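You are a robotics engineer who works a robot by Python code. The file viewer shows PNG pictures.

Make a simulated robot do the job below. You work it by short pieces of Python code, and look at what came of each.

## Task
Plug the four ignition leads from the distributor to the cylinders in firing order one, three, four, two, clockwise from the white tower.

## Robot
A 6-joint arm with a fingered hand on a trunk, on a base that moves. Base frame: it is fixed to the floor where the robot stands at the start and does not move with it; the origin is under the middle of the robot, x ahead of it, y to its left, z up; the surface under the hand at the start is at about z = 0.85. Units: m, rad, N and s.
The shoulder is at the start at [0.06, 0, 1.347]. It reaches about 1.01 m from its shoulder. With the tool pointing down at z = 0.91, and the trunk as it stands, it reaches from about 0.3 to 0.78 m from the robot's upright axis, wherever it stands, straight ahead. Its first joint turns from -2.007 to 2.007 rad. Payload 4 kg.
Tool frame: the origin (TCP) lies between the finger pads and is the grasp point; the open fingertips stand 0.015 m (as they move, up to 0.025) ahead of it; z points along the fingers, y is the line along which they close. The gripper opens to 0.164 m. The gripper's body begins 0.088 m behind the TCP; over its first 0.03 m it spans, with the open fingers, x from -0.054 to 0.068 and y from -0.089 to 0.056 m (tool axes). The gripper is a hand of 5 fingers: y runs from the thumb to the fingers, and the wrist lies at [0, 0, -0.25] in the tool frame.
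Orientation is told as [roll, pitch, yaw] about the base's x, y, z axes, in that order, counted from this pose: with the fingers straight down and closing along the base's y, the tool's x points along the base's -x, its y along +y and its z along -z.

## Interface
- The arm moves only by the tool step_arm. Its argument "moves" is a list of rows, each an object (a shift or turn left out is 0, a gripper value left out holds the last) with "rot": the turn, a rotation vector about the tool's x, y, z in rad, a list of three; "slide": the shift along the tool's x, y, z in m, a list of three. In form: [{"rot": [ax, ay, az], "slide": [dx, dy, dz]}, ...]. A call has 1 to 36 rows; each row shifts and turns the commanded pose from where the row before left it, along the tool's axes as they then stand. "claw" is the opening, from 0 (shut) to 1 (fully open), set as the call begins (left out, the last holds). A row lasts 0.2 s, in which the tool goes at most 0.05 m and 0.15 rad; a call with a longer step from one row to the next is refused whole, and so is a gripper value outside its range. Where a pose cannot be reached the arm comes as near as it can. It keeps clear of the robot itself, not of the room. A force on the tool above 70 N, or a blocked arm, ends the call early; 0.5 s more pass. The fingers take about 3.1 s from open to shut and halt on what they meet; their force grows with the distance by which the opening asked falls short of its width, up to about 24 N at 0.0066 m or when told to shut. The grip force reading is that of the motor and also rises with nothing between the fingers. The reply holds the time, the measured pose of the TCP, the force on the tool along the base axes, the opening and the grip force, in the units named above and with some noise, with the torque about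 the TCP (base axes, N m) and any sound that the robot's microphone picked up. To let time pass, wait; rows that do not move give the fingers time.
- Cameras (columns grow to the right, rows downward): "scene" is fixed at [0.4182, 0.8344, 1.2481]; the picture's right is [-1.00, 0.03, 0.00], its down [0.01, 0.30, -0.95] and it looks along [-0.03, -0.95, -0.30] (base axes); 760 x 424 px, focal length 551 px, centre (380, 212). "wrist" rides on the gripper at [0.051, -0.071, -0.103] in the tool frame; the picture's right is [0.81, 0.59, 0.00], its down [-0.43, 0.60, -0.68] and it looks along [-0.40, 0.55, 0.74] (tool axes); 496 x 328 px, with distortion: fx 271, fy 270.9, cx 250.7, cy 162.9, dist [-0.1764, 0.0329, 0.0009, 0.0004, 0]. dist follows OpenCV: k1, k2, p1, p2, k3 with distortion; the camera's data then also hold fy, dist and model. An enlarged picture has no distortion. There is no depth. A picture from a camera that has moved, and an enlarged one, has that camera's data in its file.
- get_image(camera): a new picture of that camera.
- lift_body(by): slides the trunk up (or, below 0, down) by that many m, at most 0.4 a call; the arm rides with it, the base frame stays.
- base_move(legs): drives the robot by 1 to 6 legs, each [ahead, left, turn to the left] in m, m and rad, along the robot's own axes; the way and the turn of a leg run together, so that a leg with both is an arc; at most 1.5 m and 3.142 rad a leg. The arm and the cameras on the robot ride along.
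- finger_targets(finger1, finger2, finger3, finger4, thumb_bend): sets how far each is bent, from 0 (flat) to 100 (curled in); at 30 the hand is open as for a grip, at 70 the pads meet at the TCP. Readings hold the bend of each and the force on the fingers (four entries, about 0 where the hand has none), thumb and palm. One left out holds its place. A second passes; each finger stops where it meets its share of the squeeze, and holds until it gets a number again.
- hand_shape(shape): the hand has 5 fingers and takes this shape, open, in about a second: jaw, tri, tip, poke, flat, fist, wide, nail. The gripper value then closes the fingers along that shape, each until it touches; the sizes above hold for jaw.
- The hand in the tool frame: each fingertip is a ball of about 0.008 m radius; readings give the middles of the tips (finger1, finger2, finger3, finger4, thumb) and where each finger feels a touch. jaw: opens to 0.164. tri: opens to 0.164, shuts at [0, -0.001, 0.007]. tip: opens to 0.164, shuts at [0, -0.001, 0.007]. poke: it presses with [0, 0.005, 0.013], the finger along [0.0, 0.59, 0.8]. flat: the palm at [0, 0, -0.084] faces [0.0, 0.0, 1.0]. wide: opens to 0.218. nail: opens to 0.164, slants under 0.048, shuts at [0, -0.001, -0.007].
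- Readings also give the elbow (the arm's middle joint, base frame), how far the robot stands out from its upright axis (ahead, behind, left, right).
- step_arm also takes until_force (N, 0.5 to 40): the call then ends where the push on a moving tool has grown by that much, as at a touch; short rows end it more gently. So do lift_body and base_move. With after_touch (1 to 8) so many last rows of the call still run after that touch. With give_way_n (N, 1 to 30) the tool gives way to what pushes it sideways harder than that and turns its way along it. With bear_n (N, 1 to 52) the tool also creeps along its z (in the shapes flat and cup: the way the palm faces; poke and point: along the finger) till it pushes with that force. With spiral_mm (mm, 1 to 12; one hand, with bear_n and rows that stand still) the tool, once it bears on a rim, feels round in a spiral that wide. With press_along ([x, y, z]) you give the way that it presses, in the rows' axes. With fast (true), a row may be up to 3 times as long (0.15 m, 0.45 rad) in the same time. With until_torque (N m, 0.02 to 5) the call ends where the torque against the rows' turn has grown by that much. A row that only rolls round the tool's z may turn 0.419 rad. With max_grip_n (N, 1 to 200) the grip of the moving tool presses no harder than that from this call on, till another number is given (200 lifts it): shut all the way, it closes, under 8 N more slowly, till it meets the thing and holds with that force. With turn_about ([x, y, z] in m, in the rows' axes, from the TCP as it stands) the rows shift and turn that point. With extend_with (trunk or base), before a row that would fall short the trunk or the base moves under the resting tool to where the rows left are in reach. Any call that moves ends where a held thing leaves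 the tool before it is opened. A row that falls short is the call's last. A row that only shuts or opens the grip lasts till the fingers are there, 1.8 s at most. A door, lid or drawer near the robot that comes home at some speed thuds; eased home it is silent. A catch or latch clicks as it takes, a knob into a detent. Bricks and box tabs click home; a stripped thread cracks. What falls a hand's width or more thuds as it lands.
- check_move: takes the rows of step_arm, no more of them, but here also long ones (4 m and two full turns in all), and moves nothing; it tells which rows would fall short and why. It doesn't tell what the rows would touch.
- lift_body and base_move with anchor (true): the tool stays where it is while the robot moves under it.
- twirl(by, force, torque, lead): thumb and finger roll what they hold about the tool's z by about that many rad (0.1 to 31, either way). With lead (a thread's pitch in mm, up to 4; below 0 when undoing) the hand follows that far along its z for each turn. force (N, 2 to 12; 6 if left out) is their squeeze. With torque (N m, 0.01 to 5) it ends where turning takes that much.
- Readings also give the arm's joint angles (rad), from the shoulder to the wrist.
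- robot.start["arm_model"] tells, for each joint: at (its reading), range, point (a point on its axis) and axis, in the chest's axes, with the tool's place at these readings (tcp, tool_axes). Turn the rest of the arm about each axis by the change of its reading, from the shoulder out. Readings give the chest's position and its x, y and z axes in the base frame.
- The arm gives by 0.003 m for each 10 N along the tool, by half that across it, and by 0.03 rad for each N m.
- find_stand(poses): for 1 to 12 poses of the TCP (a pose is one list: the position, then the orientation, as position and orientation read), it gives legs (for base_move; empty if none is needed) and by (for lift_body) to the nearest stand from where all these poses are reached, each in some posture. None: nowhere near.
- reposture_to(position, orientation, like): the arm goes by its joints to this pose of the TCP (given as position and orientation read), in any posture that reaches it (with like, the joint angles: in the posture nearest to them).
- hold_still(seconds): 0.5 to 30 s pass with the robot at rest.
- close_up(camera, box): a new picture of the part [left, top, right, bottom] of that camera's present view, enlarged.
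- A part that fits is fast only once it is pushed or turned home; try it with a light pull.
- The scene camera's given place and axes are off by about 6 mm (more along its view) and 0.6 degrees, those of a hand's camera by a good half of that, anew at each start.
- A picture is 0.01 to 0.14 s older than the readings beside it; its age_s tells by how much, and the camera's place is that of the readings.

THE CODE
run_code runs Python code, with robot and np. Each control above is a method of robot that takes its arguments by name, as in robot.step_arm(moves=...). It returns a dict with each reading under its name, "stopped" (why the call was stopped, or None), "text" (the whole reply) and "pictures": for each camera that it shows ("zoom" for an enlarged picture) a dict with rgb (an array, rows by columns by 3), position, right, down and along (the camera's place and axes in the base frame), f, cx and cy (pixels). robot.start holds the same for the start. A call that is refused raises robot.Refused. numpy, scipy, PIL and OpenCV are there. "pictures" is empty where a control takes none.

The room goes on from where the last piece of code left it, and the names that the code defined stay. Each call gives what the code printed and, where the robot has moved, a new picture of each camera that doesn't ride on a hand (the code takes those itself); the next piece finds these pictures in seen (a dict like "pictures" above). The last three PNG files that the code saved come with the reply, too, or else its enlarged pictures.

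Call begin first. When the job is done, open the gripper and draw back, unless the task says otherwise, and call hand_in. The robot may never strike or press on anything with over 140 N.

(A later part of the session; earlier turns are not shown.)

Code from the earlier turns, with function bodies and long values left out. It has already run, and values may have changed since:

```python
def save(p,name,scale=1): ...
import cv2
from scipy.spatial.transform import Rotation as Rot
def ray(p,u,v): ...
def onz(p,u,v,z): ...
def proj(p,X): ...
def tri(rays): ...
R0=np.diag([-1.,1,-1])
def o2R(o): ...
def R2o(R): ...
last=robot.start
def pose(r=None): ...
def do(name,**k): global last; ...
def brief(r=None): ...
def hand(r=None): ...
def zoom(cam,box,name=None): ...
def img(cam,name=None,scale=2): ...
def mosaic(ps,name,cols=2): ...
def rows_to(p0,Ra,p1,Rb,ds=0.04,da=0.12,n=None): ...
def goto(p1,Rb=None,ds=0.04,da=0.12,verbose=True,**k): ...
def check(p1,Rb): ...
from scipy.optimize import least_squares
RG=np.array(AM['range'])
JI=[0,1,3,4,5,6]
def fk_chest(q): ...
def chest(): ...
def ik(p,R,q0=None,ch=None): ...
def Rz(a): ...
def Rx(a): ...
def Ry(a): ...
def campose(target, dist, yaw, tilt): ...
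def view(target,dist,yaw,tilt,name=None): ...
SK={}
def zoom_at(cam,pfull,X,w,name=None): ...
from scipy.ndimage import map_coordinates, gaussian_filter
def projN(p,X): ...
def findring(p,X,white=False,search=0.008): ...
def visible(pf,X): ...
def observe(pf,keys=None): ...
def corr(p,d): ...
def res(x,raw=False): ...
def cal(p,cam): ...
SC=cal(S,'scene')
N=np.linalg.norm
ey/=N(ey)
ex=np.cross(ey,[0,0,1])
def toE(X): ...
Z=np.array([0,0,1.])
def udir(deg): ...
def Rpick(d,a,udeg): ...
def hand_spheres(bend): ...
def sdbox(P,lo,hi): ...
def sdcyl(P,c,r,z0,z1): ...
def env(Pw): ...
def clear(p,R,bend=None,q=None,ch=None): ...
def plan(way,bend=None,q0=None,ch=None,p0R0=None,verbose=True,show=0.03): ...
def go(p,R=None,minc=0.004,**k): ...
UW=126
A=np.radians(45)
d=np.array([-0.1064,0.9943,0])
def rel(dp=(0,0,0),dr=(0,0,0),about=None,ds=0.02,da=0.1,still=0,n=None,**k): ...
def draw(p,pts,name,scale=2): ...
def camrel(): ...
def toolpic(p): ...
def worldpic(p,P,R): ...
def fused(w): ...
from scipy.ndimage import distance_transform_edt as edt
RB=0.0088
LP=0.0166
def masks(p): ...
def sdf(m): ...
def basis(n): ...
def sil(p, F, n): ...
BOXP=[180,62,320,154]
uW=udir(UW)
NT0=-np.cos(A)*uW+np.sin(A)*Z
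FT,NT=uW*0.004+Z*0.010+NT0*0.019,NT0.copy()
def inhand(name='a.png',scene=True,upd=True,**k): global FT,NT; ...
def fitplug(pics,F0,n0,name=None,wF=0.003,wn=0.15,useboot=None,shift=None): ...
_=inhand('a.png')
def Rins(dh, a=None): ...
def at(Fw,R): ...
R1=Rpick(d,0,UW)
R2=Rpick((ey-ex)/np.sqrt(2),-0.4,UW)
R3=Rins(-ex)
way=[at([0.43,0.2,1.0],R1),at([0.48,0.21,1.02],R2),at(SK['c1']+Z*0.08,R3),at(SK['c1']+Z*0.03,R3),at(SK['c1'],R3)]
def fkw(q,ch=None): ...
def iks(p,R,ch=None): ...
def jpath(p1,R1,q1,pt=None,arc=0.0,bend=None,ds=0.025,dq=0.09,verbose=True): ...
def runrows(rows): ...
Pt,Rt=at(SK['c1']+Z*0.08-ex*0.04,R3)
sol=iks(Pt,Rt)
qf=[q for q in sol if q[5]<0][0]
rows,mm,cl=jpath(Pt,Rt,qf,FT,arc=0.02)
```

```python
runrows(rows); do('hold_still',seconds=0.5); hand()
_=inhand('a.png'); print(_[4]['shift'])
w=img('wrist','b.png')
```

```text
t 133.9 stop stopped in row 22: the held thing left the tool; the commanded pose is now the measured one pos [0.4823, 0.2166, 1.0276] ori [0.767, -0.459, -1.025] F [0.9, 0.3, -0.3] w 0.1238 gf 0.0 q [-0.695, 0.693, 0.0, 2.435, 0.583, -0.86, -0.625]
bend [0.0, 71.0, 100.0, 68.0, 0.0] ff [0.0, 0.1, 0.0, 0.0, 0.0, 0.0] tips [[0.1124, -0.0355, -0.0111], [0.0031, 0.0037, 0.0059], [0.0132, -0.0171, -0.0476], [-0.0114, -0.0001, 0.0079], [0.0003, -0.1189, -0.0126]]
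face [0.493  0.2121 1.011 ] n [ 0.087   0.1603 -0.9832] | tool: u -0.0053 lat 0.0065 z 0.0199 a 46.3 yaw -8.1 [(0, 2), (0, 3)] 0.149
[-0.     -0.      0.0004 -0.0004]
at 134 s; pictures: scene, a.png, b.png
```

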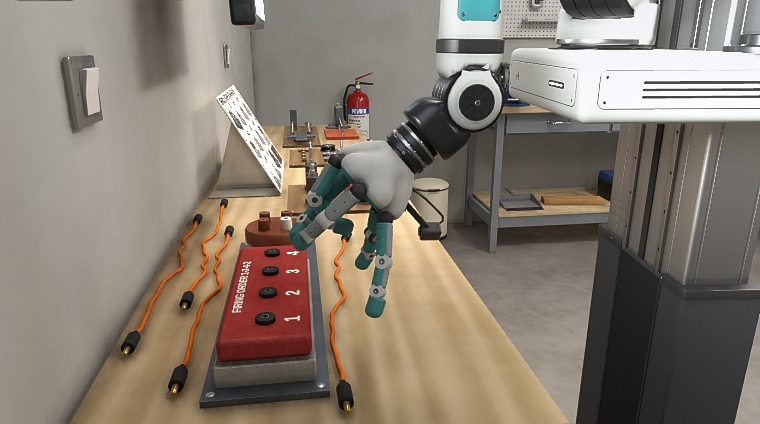

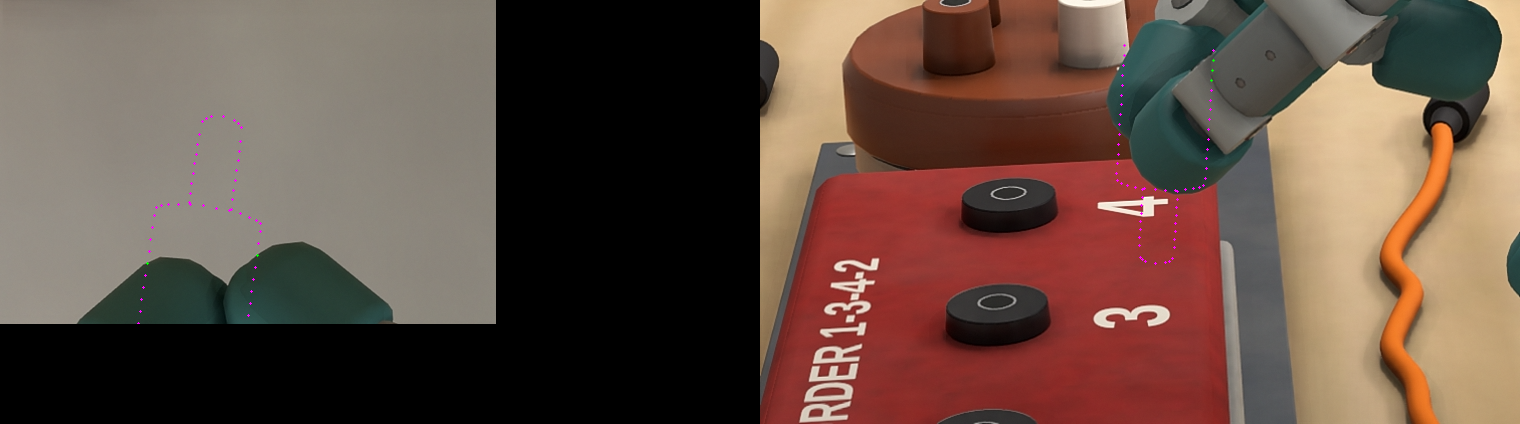

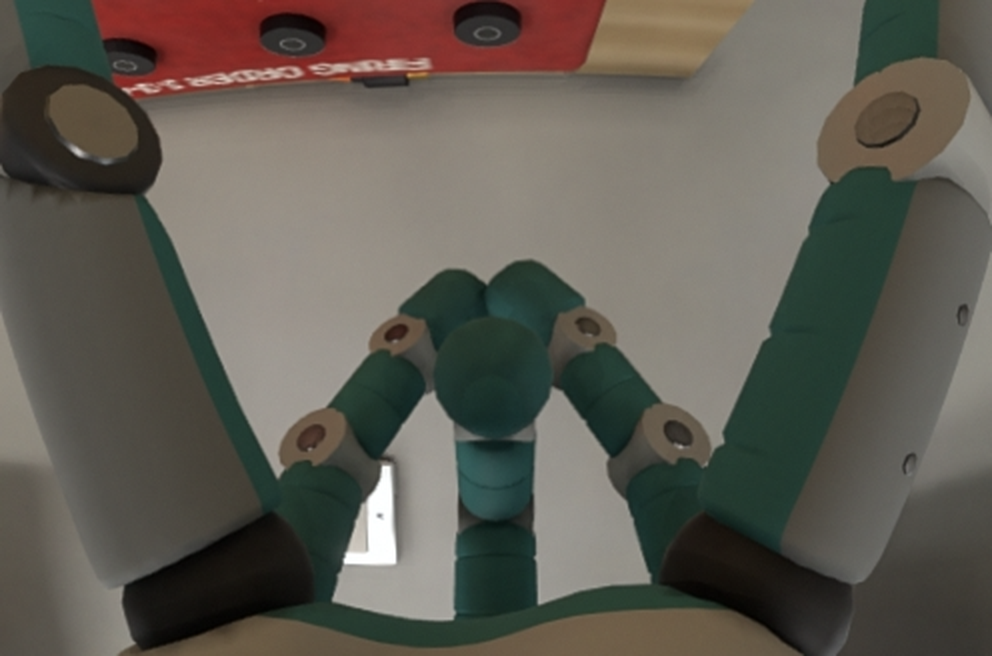

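```python
Pv=np.array([0.43,0.22,1.06]); Rv=Rz(-np.pi/2)@R0
qv=[q for q in iks(Pv,Rv) if q[5]>0][0]; print(qv)
rows,mm,cl=jpath(Pv,Rv,qv,arc=0.03); runrows(rows)
do('finger_targets',finger2=45,finger4=45); do('finger_targets',finger3=55); do('hold_still',seconds=1.5); hand()
do('finger_targets',finger1=100); do('hold_still',seconds=2.5); hand()
do('finger_targets',finger4=86); do('hold_still',seconds=1.5); hand()
do('finger_targets',finger2=61,finger3=61,thumb_bend=61); do('hold_still',seconds=1.5); hand()
zoom_at('scene',SC,np.array(last['position'])+[0,0,0.04],300,'a.png'); img('wrist','b.png')
None
```

```text
[-0.5326  0.474   0.      2.1516  0.0031  0.5146  0.5299]
rows 21 margin 0.09 {}
t 139.1 stop None pos [0.4282, 0.2189, 1.0599] ori [-0.003, -0.002, -1.573] F [0.4, 0.0, -0.3] w 0.1238 gf 0.1 q [-0.536, 0.469, 0.0, 2.159, 0.0, 0.515, 0.539]
bend [0.0, 45.0, 55.0, 45.0, 0.0] ff [0.0, 0.1, 0.0, 0.1, 0.0, 0.0] tips [[0.1124, -0.0355, -0.0111], [0.0343, 0.0471, 0.0069], [-0.0217, 0.0303, 0.0063], [-0.056, -0.0176, 0.0073], [0.0003, -0.1189, -0.0126]]
bend [93.0, 45.0, 55.0, 45.0, 0.0] ff [0.0, 0.0, 0.0, 0.1, 0.0, 0.0] tips [[-0.0165, 0.0049, -0.0348], [0.0343, 0.0471, 0.0069], [-0.0217, 0.0303, 0.0063], [-0.056, -0.0176, 0.0073], [0.0003, -0.1189, -0.0126]]
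bend [100.0, 45.0, 55.0, 85.0, 0.0] ff [0.0, 0.0, 0.0, 0.1, 0.1, 0.0] tips [[-0.02, 0.0062, -0.0481], [0.0343, 0.0471, 0.0069], [-0.0217, 0.0303, 0.0063], [0.0121, 0.0038, -0.0185], [0.0003, -0.1189, -0.0126]]
bend [100.0, 61.0, 61.0, 85.0, 61.0] ff [0.0, 0.1, 0.0, 0.0, 0.0, 0.0] tips [[-0.02, 0.0062, -0.0481], [0.0158, 0.0219, 0.0068], [-0.0146, 0.0221, 0.0064], [0.0124, 0.0045, -0.0182], [-0.0001, -0.0273, 0.0065]]
at 152 s; pictures: scene, a.png, b.png
```

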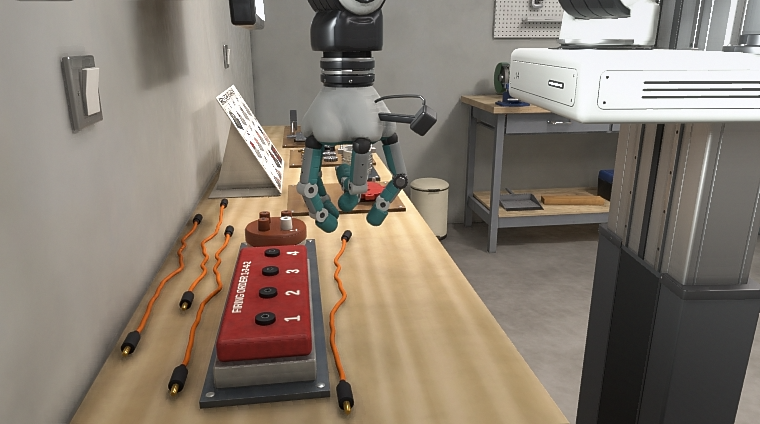

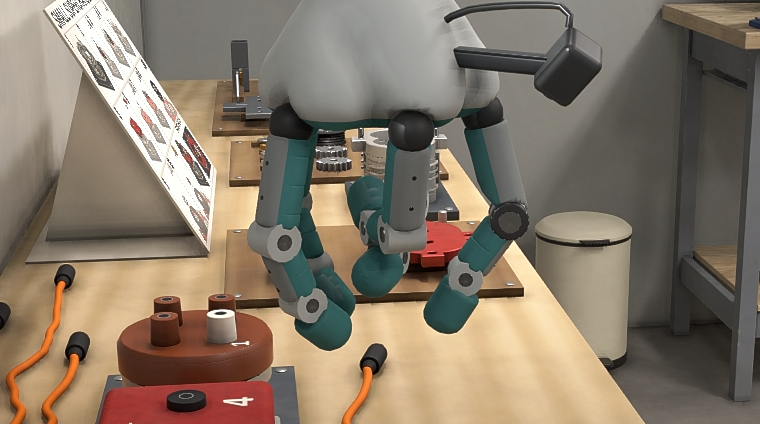

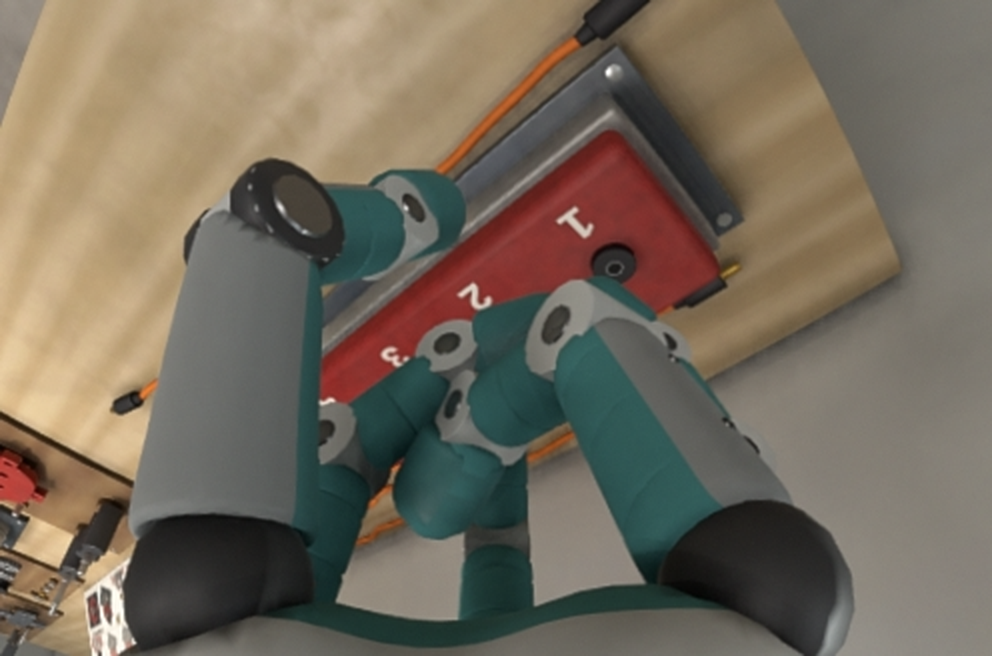

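```python
ZP=0.8588
tipw=onz(SC,348,409,ZP); rear=onz(SC,343,384,ZP); d=tipw-rear; d/=N(d); face=tipw-d*LP; print(face,d,toE(face))
def Rtri(d,a,roll=0.0,pdeg=0):
    # plug direction d; pin points to tool azimuth pdeg, tilted a towards +z
    R=Rpick(d,a,pdeg+180); d=np.array(d,float)/N(d)
    return Rot.from_rotvec(d*roll).as_matrix()@R
A=np.radians(20)
for rl in(0.1,-0.1):
    R=Rtri(d,A,rl); print(rl,[(R@t)[2].round(4) for t in np.array([[0.0135,0.0186,0.007],[-0.0135,0.0186,0.007],[0,-0.023,0.007]])])
GC=np.array([0,0,0.007])
Rg=Rtri(d,A,0.0); Pg=face-d*0.0165-Rg@GC
plan([(Pg+Z*0.09,Rg)])
go(Pg+Z*0.09,Rg); do('hold_still',seconds=0.5)
def locate(face,d,name='a.png',scene=True,w=110):
    wf=img('wrist'); P,R=fused(wf)
    z=zoom_at('wrist',worldpic(wf,P,R),face,w); P,R=fused(z); pics=[worldpic(z,P,R)]
    if scene: pics.append(cal(zoom_at('scene',SC,face,126),'scene'))
    F,n,info=fitplug(pics,face,d,name,wF=0.006)
    print('face',F,'n',n,'E',toE(F),info['used'],info['rms'],info['shift'])
    return F,n,P,R
F,n,P,R=locate(face,d)
```

```text
[0.4345 0.2981 0.8588] [-0.1449  0.9895  0.    ] [-0.0917  0.2017  0.8588]
0.1 [np.float64(-0.0038), np.float64(-0.013), np.float64(-0.0042)]
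-0.1 [np.float64(-0.0001), np.float64(-0.0093), np.float64(-0.0088)]
[0.437 0.279 0.955] q [-0.46  0.79  2.05  1.09  0.38 -0.72] margin 0.42 err 0.0 min|q6| 0.35 {'cover': (0.0225, 'f3.2')}
t 153.6 stop None pos [0.4389, 0.2812, 0.956] ori [0.0, 0.347, -1.421] F [0.3, -0.2, 0.3] w 0.051 gf 0.0 q [-0.464, 0.792, 0.0, 2.049, 1.073, 0.377, -0.709]
   err 0.0025 0.0049
face [0.4343 0.3049 0.8578] n [-0.135   0.9905  0.0248] E [-0.0911  0.2085  0.8578] [(20, 23), (23, 36)] 0.154 [ 0.     -0.      0.0001 -0.001 ]
at 154 s; pictures: scene, a.png
```

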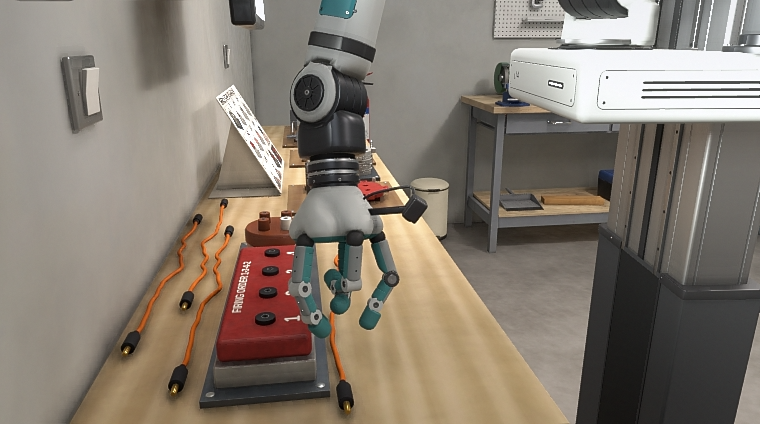

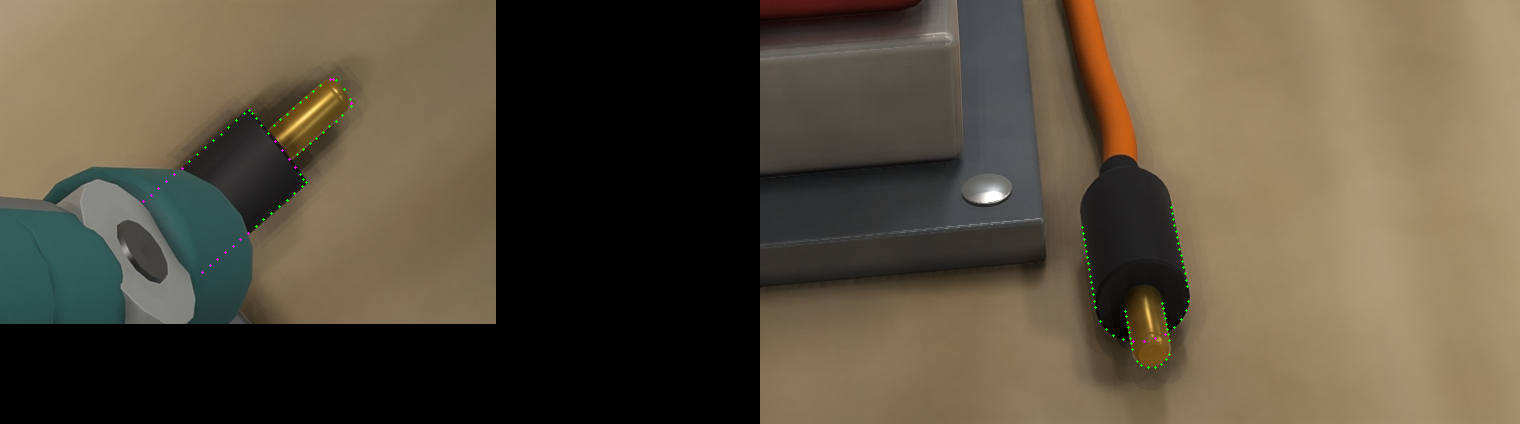

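```python
face=F.copy();face[2]=ZP;d=n*[1,1,0];d/=N(d)
Rg=Rtri(d,np.radians(-14),0.075); Pg=face-d*0.0155-Rg@GC
print([(Pg+Rg@t).round(4) for t in np.array([[0.0135,0.0186,0.007],[-0.0135,0.0186,0.007],[0,-0.023,0.007]])])
Rg2=Rtri(d,np.radians(-14),-0.075)
print([(Pg+Rg2@t).round(4) for t in np.array([[0.0135,0.0186,0.007],[-0.0135,0.0186,0.007],[0,-0.023,0.007]])])
plan([(Pg+Z*0.09,Rg2),(Pg+Z*0.003,Rg2)],bend=[100,62,62,85,62])
```

```text
[array([0.4527, 0.305 , 0.8541]), array([0.4568, 0.2791, 0.8607]), array([0.4136, 0.2865, 0.8605])]
[array([0.4542, 0.3052, 0.8569]), array([0.4573, 0.2792, 0.8635]), array([0.4146, 0.2866, 0.8571])]
[0.437 0.291 0.956] q [-0.78  0.85  1.87 -0.46  0.56  1.06] margin 0.53 err 0.0 min|q6| 0.29 {'cover': (0.0266, 'f3.2')}
[0.437 0.291 0.869] q [-0.78  1.07  1.75 -0.55  0.47  1.16] margin 0.72 err 0.0 min|q6| 0.47 {'table': (0.0019, 'f2.tip'), 'plate': (0.0011, 'f3.tip'), 'cover': (0.0105, 'f3.1')}
at 154 s; pictures: none, as the robot has not moved
```

```python
do('finger_targets',finger2=62,finger3=62,thumb_bend=62)
go(Pg+Z*0.09,Rg2); go(Pg+Z*0.025,Rg2); do('hold_still',seconds=0.5)
F,n,P,R=locate(face,d,'a.png')
gc=P+R@GC; err=F-d*0.0155-gc; print('err',err)
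rel([err[0],err[1],0]); rel([0,0,err[2]+0.007])
r=rel((0,0,-0.012),ds=0.002,until_force=2.0); brief(); r=do('hold_still',seconds=0.5); print(r['mean force']); hand(); print(r['text'].split('touch')[1][:150] if 'touch' in r['text'] else '')
a=zoom_at('scene',SC,face+Z*0.01,126)
do('finger_targets',finger2=72,finger3=72,thumb_bend=72); hand(); r=do('hold_still',seconds=1); hand(); print(r['mean force'])
b=zoom_at('scene',SC,face+Z*0.01,126); mosaic([a,b],'b.png')
```

```text
t 156.5 stop None pos [0.4353, 0.2901, 0.9545] ori [0.08, -0.244, -1.458] F [-0.1, 0.6, -1.4] w 0.05 gf 0.0 q [-0.778, 0.846, 0.0, 1.874, -0.464, 0.557, 1.07]
   err 0.0021 0.0043
t 157.8 stop None pos [0.4382, 0.2928, 0.892] ori [0.079, -0.244, -1.452] F [0.2, 0.4, 0.2] w 0.05 gf 0.1 q [-0.782, 1.007, 0.0, 1.787, -0.527, 0.49, 1.136]
   err 0.0026 0.003
face [0.4341 0.3033 0.8572] n [-0.1388  0.9901  0.0205] E [-0.0914  0.2069  0.8572] [(23, 27), (22, 36)] 0.119 [ 0.     -0.     -0.     -0.0005]
err [-0.0014 -0.0031 -0.0282]
t 160.7 stop stopped in row 2: the force on the tool changed by as much as was asked; the commanded pose now lies on the row's line, as far along as the tool got pos [0.4376, 0.2893, 0.8705] ori [0.079, -0.244, -1.452] F [0.1, -0.5, -0.5] w 0.05 gf 0.0 q [-0.777, 1.056, 0.0, 1.766, -0.56, 0.466, 1.168]
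[-0.15, -0.14, -0.14]
bend [100.0, 62.0, 62.0, 85.0, 62.0] ff [0.1, 0.0, 0.3, 0.0, 0.0, 0.1] tips [[-0.02, 0.0062, -0.0481], [0.0136, 0.02, 0.0066], [-0.0142, 0.021, 0.0059], [0.0124, 0.0045, -0.0182], [0.0005, -0.0251, 0.0056]]

bend [100.0, 61.0, 64.0, 85.0, 79.0] ff [0.1, 4.8, 13.9, 0.0, 7.5, 0.0] tips [[-0.02, 0.0062, -0.0481], [0.0109, 0.0184, 0.0121], [-0.009, 0.0146, 0.0101], [0.0124, 0.0045, -0.0182], [0.0001, -0.0051, 0.006]]
bend [100.0, 62.0, 64.0, 85.0, 72.0] ff [0.0, 5.1, 16.8, 0.0, 8.6, 0.0] tips [[-0.02, 0.0062, -0.0481], [0.0084, 0.0165, 0.0124], [-0.0104, 0.013, 0.0095], [0.0124, 0.0045, -0.0182], [0.0002, -0.0068, 0.0051]]
[2.39, -0.93, 11.11]
at 164 s; pictures: scene, a.png, b.png
```

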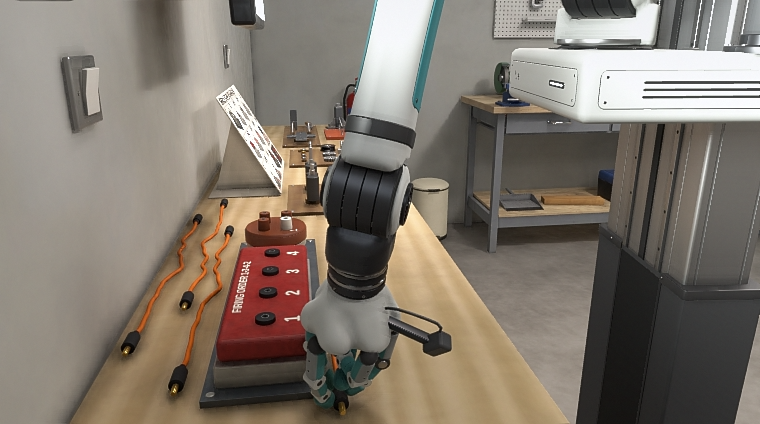

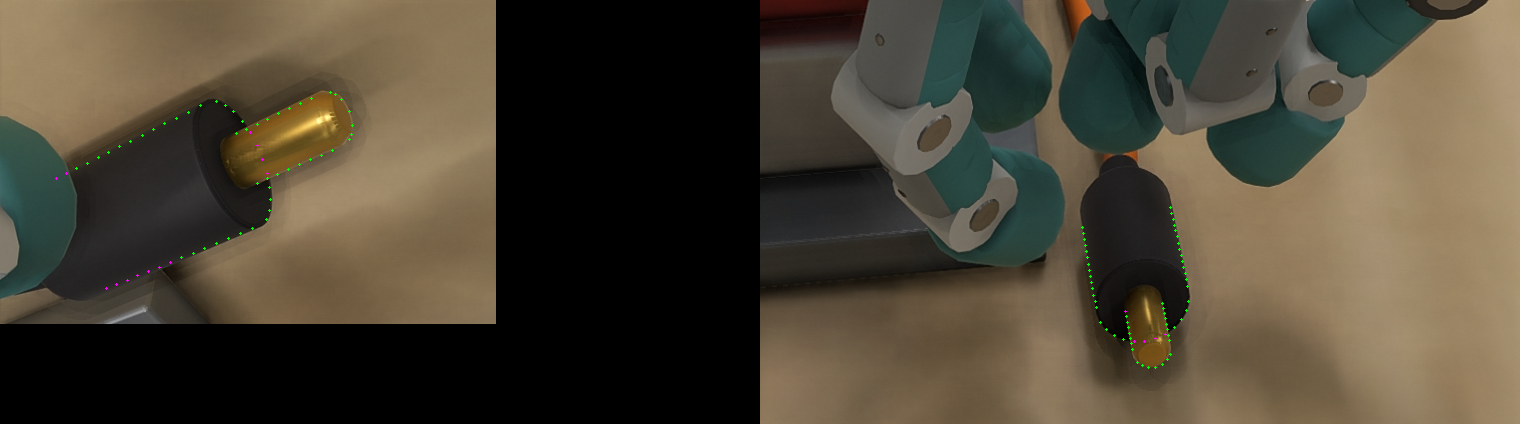

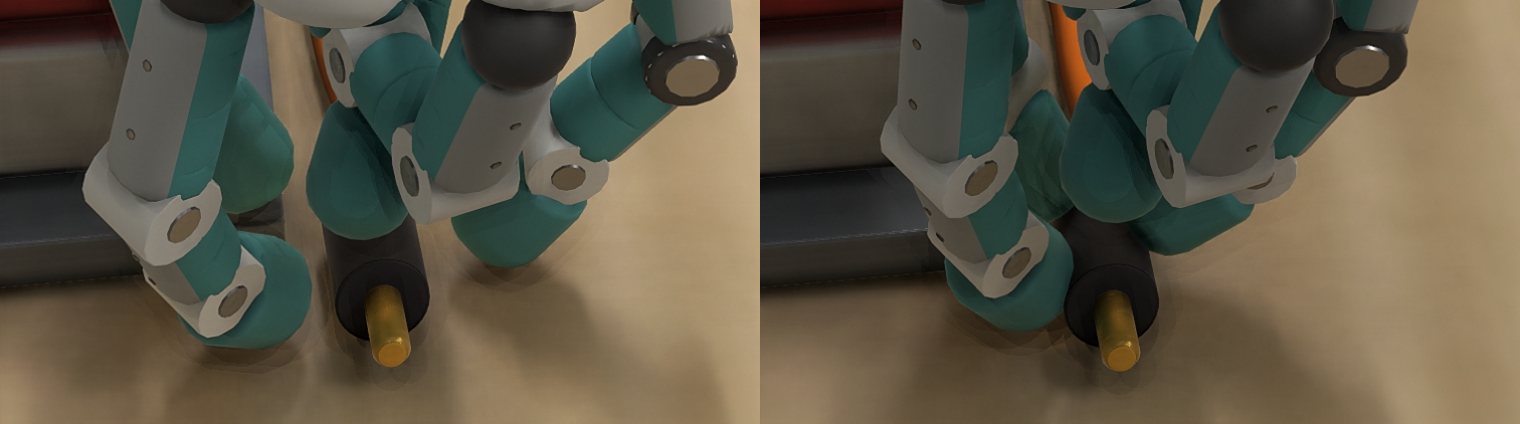

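```python
do('finger_targets',finger2=61,finger3=61,thumb_bend=55); r=do('hold_still',seconds=1); hand(); print(r['mean force'])
rel([0,0,0.03],ds=0.01); do('hold_still',seconds=0.5); hand()
F,n,P,R=locate(face+ex*0.004,d,'a.png')
```

```text
bend [100.0, 62.0, 63.0, 85.0, 55.0] ff [0.0, 0.0, 2.2, 0.1, 0.1, 0.0] tips [[-0.02, 0.0062, -0.0481], [0.0126, 0.0192, 0.0096], [-0.0125, 0.0178, 0.0073], [0.0124, 0.0045, -0.0182], [-0.0003, -0.04, 0.0079]]
[1.44, 0.02, 5.97]
bend [100.0, 61.0, 61.0, 85.0, 55.0] ff [0.1, 0.0, 0.1, 0.0, 0.0, 0.0] tips [[-0.02, 0.0062, -0.0481], [0.0164, 0.0207, 0.0073], [-0.0151, 0.0215, 0.0062], [0.0124, 0.0045, -0.0182], [0.0, -0.039, 0.0067]]
face [0.4367 0.3047 0.8578] n [-0.1406  0.9899  0.0203] E [-0.0887  0.208   0.8578] [(23, 30), (23, 36)] 0.131 [ 0.     -0.      0.0005 -0.0004]
at 167 s; pictures: scene, a.png
```

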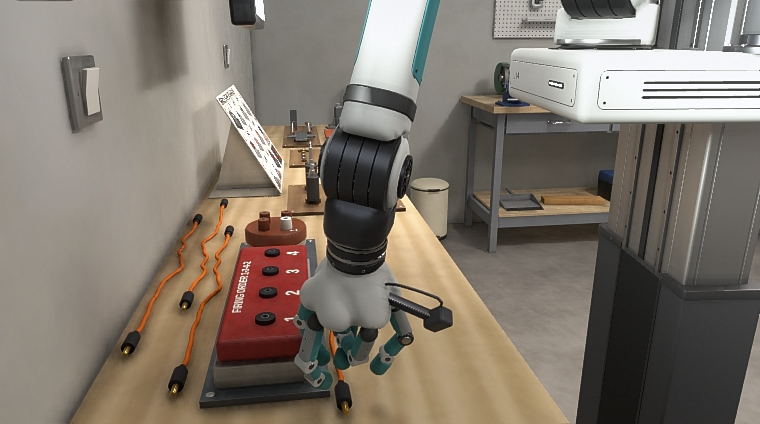

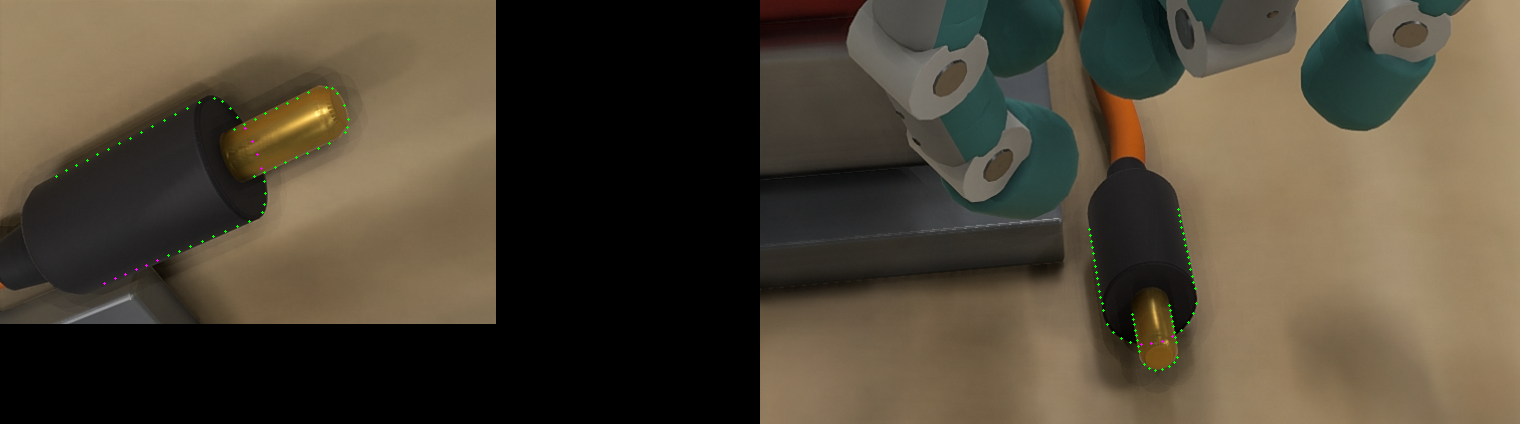

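```python
face=F.copy();face[2]=ZP
T2=np.array([0.0155,0.0213,0.007])
Rp=Rtri(d,np.radians(-30),0.1)
tip0=face-d*0.0155+ex*0.023; tip0[2]=0.861
print(toE(tip0))
way=[(tip0+Z*0.05-Rp@T2,Rp),(tip0-Rp@T2,Rp),(tip0-ex*0.055-Rp@T2,Rp)]
plan(way)
go(*way[0]); goto(*way[1],ds=0.005,until_force=3); print(last['text'][-200:])
r=rel(-ex*0.058,ds=0.005,until_force=5); brief()
rel(ex*0.005+Z*0.04)
zoom_at('scene',SC,face-ex*0.04,200,'a.png'); None
```

```text
[-0.0654  0.1925  0.861 ]
[0.443 0.279 0.927] q [-0.81  1.08  1.56 -0.42  0.96  0.97] margin 0.46 err 0.0 min|q6| 0.65 {'cover': (0.0063, 'f3.2')}
[0.443 0.279 0.877] q [-0.81  1.2   1.48 -0.44  0.92  0.99] margin 0.47 err 0.0 min|q6| 0.92 {'table': (0.0035, 'f2.tip'), 'plate': (0.0072, 'f2.tip'), 'cover': (0.0018, 'f3.2')}
[0.389 0.273 0.877] q [-0.87  1.14  1.63 -0.43  0.84  1.08] margin 0.52 err 0.0 min|q6| 0.84 {'table': (0.0035, 'f2.tip'), 'plate': (0.01, 'f2.tip'), 'cover': (0.0067, 'f3.1')}
t 168.6 stop None pos [0.4442, 0.2787, 0.9276] ori [-0.119, -0.519, -1.376] F [0.4, 0.3, -1.4] w 0.058 gf 0.1 q [-0.806, 1.077, 0.0, 1.56, -0.424, 0.96, 0.967]
   err 0.0013 0.0036
t 171.1 stop stopped in row 10: the force on the tool changed by as much as was asked; the commanded pose now lies on the row's line, as far along as the tool got pos [0.4417, 0.2807, 0.8903] ori [-0.115, -0.521, -1.374] F [-3.3, 3.9, 0.2] w 0.058 gf 3.1 q [-0.81, 1.168, 0.0, 1.501, -0.433, 0.932, 0.986]
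   err 0.0136 0.0039
09], [-0.0003, 1.0, -0.003], [0.0009, 0.003, 1.0]]
stopped in row 10: the force on the tool changed by as much as was asked; the commanded pose now lies on the row's line, as far along as the tool got
t 173.9 stop None pos [0.3838, 0.2756, 0.8911] ori [-0.115, -0.521, -1.374] F [0.1, -1.2, -0.4] w 0.0584 gf 0.1 q [-0.881, 1.105, 0.0, 1.663, -0.421, 0.853, 1.073]
at 175 s; pictures: scene, a.png
```

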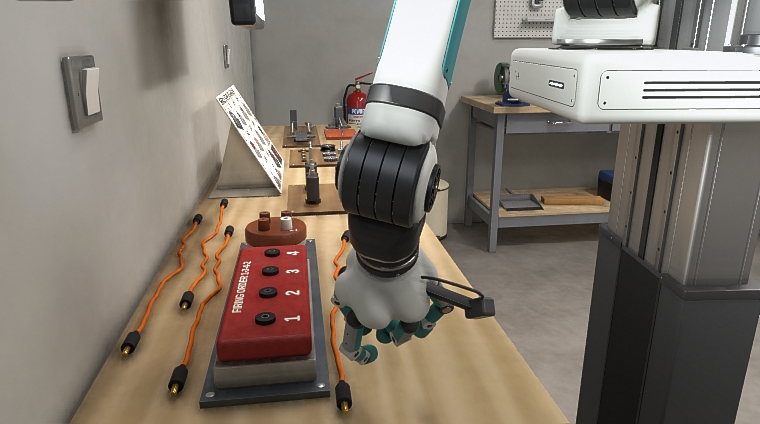

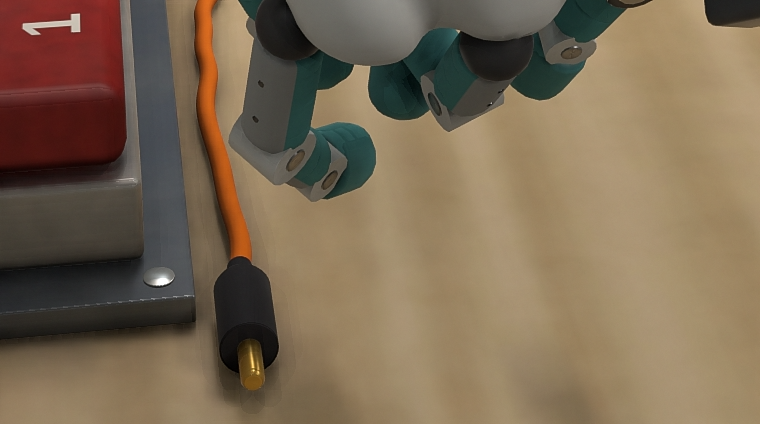

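```python
_env0=env
def env(Pw):
    D=_env0(Pw);P=toE(Pw)
    D['head']=sdbox(P,[-0.062,-0.162,0.8],[0.062,0.162,0.897]); D['plate']=sdbox(P,[-0.076,-0.344,0.8],[0.076,0.18,0.8605])
    return D
do('finger_targets',finger2=50,finger3=71,thumb_bend=50); do('hold_still',seconds=1); hand()
T2=np.array(last['fingertips'][1])
tip0=face-d*0.013+ex*0.024; tip0[2]=0.861
way=[(tip0+Z*0.05-Rp@T2,Rp),(tip0-Rp@T2,Rp),(tip0-ex*0.055-Rp@T2,Rp)]
plan(way)
go(*way[0]); r=goto(*way[1],ds=0.005,until_force=3)
if not r['stopped'] or last['position'][2]<way[1][0][2]+0.003:
    r=rel(-ex*0.06,ds=0.005,until_force=5); brief()
rel(ex*0.005+Z*0.04)
zoom_at('scene',SC,face-ex*0.04,200,'a.png'); None
```

```text
bend [100.0, 50.0, 71.0, 85.0, 50.0] ff [0.0, 0.0, 0.1, 0.0, 0.0, 0.0] tips [[-0.02, 0.0062, -0.0481], [0.0283, 0.0403, 0.0073], [-0.0038, 0.004, 0.0047], [0.0124, 0.0045, -0.0182], [0.0001, -0.0491, 0.0072]]
[0.427 0.269 0.935] q [-0.81  1.03  1.64 -0.43  0.93  0.99] margin 0.48 err 0.0 min|q6| 0.91 {'cover': (0.028, 'f3.2'), 'head': (0.0285, 'f2.tip')}
[0.427 0.269 0.885] q [-0.81  1.15  1.57 -0.44  0.89  1.02] margin 0.5 err 0.0 min|q6| 0.89 {'table': (0.0031, 'f2.tip'), 'plate': (0.0076, 'f2.tip'), 'cover': (0.0056, 'f3.1'), 'head': (0.0058, 'f3.1')}
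[0.373 0.263 0.885] q [-0.88  1.1   1.72 -0.44  0.81  1.1 ] margin 0.55 err 0.0 min|q6| 0.81 {'table': (0.0031, 'f2.tip'), 'plate': (0.0092, 'f2.tip'), 'cover': (0.0175, 'f3.1'), 'head': (0.0208, 'f3.1')}
t 178.0 stop None pos [0.4281, 0.2677, 0.9349] ori [-0.119, -0.522, -1.375] F [0.1, 0.0, -0.1] w 0.0646 gf 0.1 q [-0.812, 1.03, 0.0, 1.642, -0.429, 0.93, 0.988]
   err 0.0013 0.0035
t 180.3 stop None pos [0.4278, 0.2686, 0.8844] ori [-0.119, -0.524, -1.375] F [0.2, 0.0, 0.1] w 0.0646 gf 0.0 q [-0.815, 1.154, 0.0, 1.562, -0.443, 0.892, 1.014]
   err 0.0011 0.0047
t 183.1 stop None pos [0.3684, 0.2637, 0.8841] ori [-0.114, -0.519, -1.378] F [0.1, -0.4, 0.4] w 0.0646 gf 0.0 q [-0.892, 1.101, 0.0, 1.717, -0.433, 0.808, 1.107]
at 184 s; pictures: scene, a.png
```

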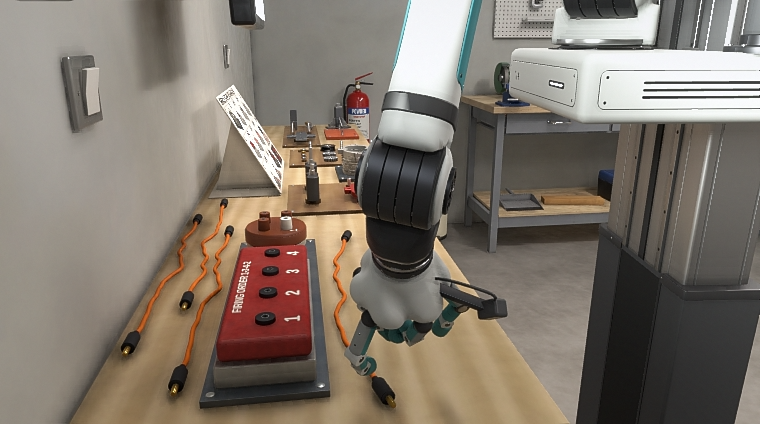

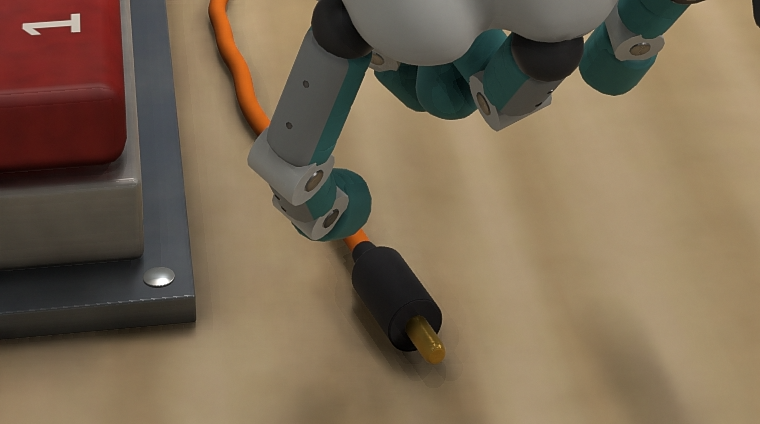

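```python
def guess(p,X):
    g,dk,t=masks(p); c=projN(p,X); k=p['f']/((np.array(X)-p['position'])@p['along'])
    nl,lab,st,ce=cv2.connectedComponentsWithStats(g)
    cand=[i for i in range(1,nl) if st[i,4]>(0.004*k)**2]
    i=min(cand,key=lambda i:N(ce[i]-c)); pc=ce[i]
    dk=cv2.morphologyEx(dk,cv2.MORPH_OPEN,np.ones((5,5),np.uint8))
    nl,lab,st,ce=cv2.connectedComponentsWithStats(dk)
    cand=[i for i in range(1,nl) if st[i,4]>(0.01*k)**2]
    i=min(cand,key=lambda i:N(ce[i]-pc)); bc=ce[i]
    a=onz(p,*pc,ZP);b=onz(p,*bc,ZP);d=(a-b)/N(a-b)
    return a-d*0.009,d
zs=cal(zoom_at('scene',SC,[0.385,0.29,0.86],126),'scene'); face,d=guess(zs,[0.385,0.29,0.86]); print(face,d)
F,n,info=fitplug([zs],face,d,'b.png'); print(F,n,info['used'])
A=np.radians(17); ROLL=-0.09
rel(Z*0.03); do('finger_targets',finger2=61,finger3=61,thumb_bend=61)
Rg=Rtri(d,A,ROLL); Pg=face-d*0.0155-Rg@GC
go(Pg+Z*0.06,Rg); go(Pg+Z*0.03,Rg); do('hold_still',seconds=0.5)
F,n,P,R=locate(face,d,'a.png')
```

```text
[0.3862 0.2956 0.8588] [-0.3626  0.9319  0.    ]
[0.386  0.2929 0.8565] [-0.346   0.938   0.0183] [(23, 35)]
t 188.4 stop None pos [0.3934, 0.2791, 0.9247] ori [0.094, 0.296, -1.169] F [0.2, 0.3, 0.4] w 0.0512 gf 0.1 q [-0.536, 0.831, 0.0, 2.142, 1.468, 0.279, -1.293]
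   err 0.0016 0.0033
t 189.2 stop None pos [0.3903, 0.2781, 0.8941] ori [0.094, 0.296, -1.169] F [0.4, -0.1, 0.4] w 0.0512 gf 0.1 q [-0.536, 0.916, 0.0, 2.105, 1.639, 0.279, -1.473]
   err 0.0024 0.0033
face [0.3869 0.2964 0.8573] n [-0.3555  0.9347  0.0026] E [-0.1391  0.2053  0.8573] [(23, 27), (23, 35)] 0.14 [ 0.     -0.      0.0007 -0.0016]
at 190 s; pictures: scene, b.png, a.png
```

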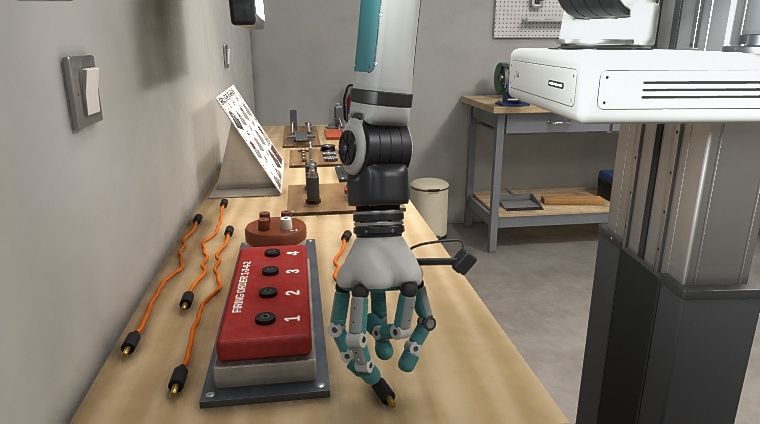

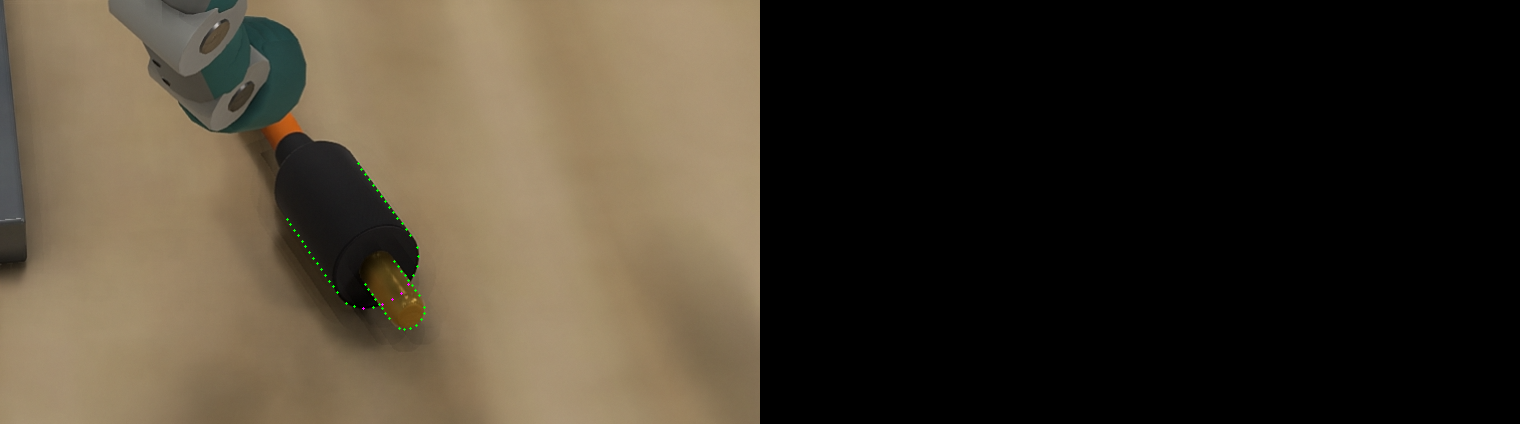

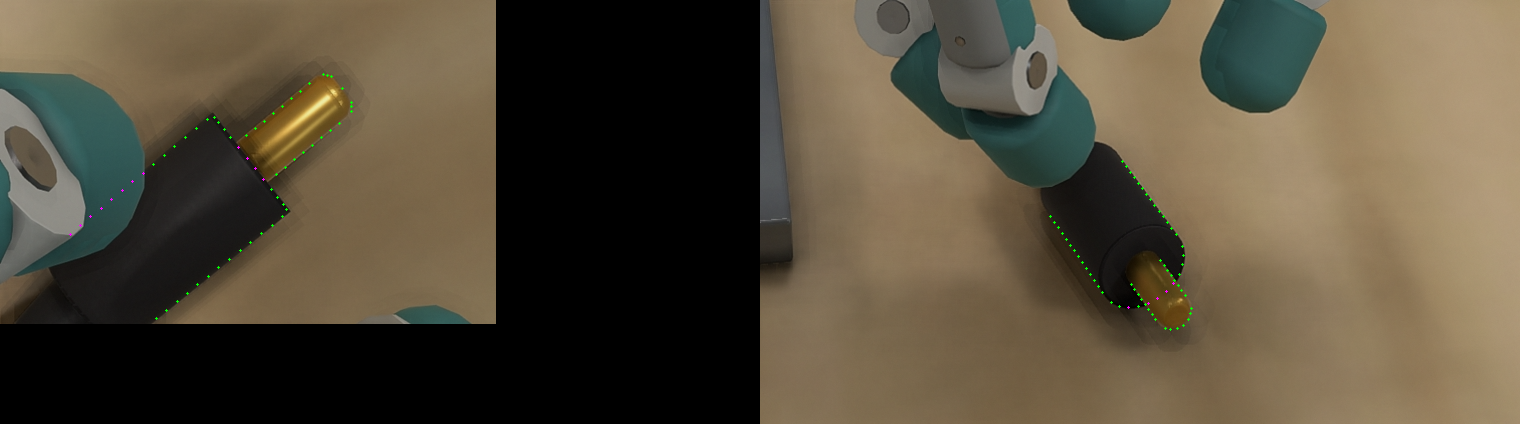

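```python
face=F.copy(); d=n*[1,1,0]; d/=N(d)
gc=P+R@GC; err=F-d*0.0155-gc; print('err',err)
rel([err[0],err[1],0]); rel([0,0,err[2]+0.011]); do('finger_targets',finger2=63,finger3=63,thumb_bend=63)
r=rel((0,0,-0.016),ds=0.002,until_force=3.0); brief(); r=do('hold_still',seconds=0.5); print(r['mean force']); hand()
def touch(): print([l for l in last['text'].split('\n') if l.startswith('touch')])
touch(); P,R=fused(img('wrist')); print([(P+R@np.array(t)).round(4) for t in np.array(last['fingertips'])[[1,2,4]]])
a=zoom_at('scene',SC,face+Z*0.005,100); BOXG=[200,65,340,157]; a2=zoom('wrist',BOXG)
do('finger_targets',finger2=65.5,finger3=65.5,thumb_bend=65); r=do('hold_still',seconds=0.5); hand(); print(r['mean force']); touch()
b=zoom_at('scene',SC,face+Z*0.005,100); b2=zoom('wrist',BOXG); mosaic([a,a2,b,b2],'a.png')
```

```text
err [ 0.002   0.0015 -0.0311]
t 193.6 stop stopped in row 6: the force on the tool changed by as much as was asked; the commanded pose now lies on the row's line, as far along as the tool got pos [0.3922, 0.28, 0.8675] ori [0.094, 0.294, -1.17] F [-0.3, -0.3, 0.7] w 0.0485 gf 0.1 q [-0.539, 0.995, 0.0, 2.051, 1.726, 0.281, -1.56]
[-0.05, 0.0, 0.9]
bend [100.0, 63.0, 63.0, 85.0, 63.0] ff [0.0, 0.0, 1.1, 0.1, 0.1, 0.2] tips [[-0.02, 0.0062, -0.0481], [0.0132, 0.0176, 0.0073], [-0.0127, 0.0183, 0.0076], [0.0124, 0.0045, -0.0182], [0.0001, -0.0218, 0.0062]]
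['touch: [-, -, [-0.0158, 0.0139, 0.0163], -, -]']
[array([0.404 , 0.3007, 0.8673]), array([0.4143, 0.2782, 0.8596]), array([0.3724, 0.2744, 0.8611])]
bend [100.0, 66.0, 66.0, 85.0, 64.0] ff [0.0, 0.1, 0.4, 0.1, 0.1, 0.1] tips [[-0.02, 0.0062, -0.0481], [0.0115, 0.012, 0.0067], [-0.01, 0.0122, 0.0072], [0.0124, 0.0045, -0.0182], [0.0003, -0.0214, 0.0027]]
[0.18, 0.04, 0.48]
['touch: [-, -, [-0.0107, 0.0068, 0.0113], -, -]']
at 196 s; pictures: scene, a.png
```

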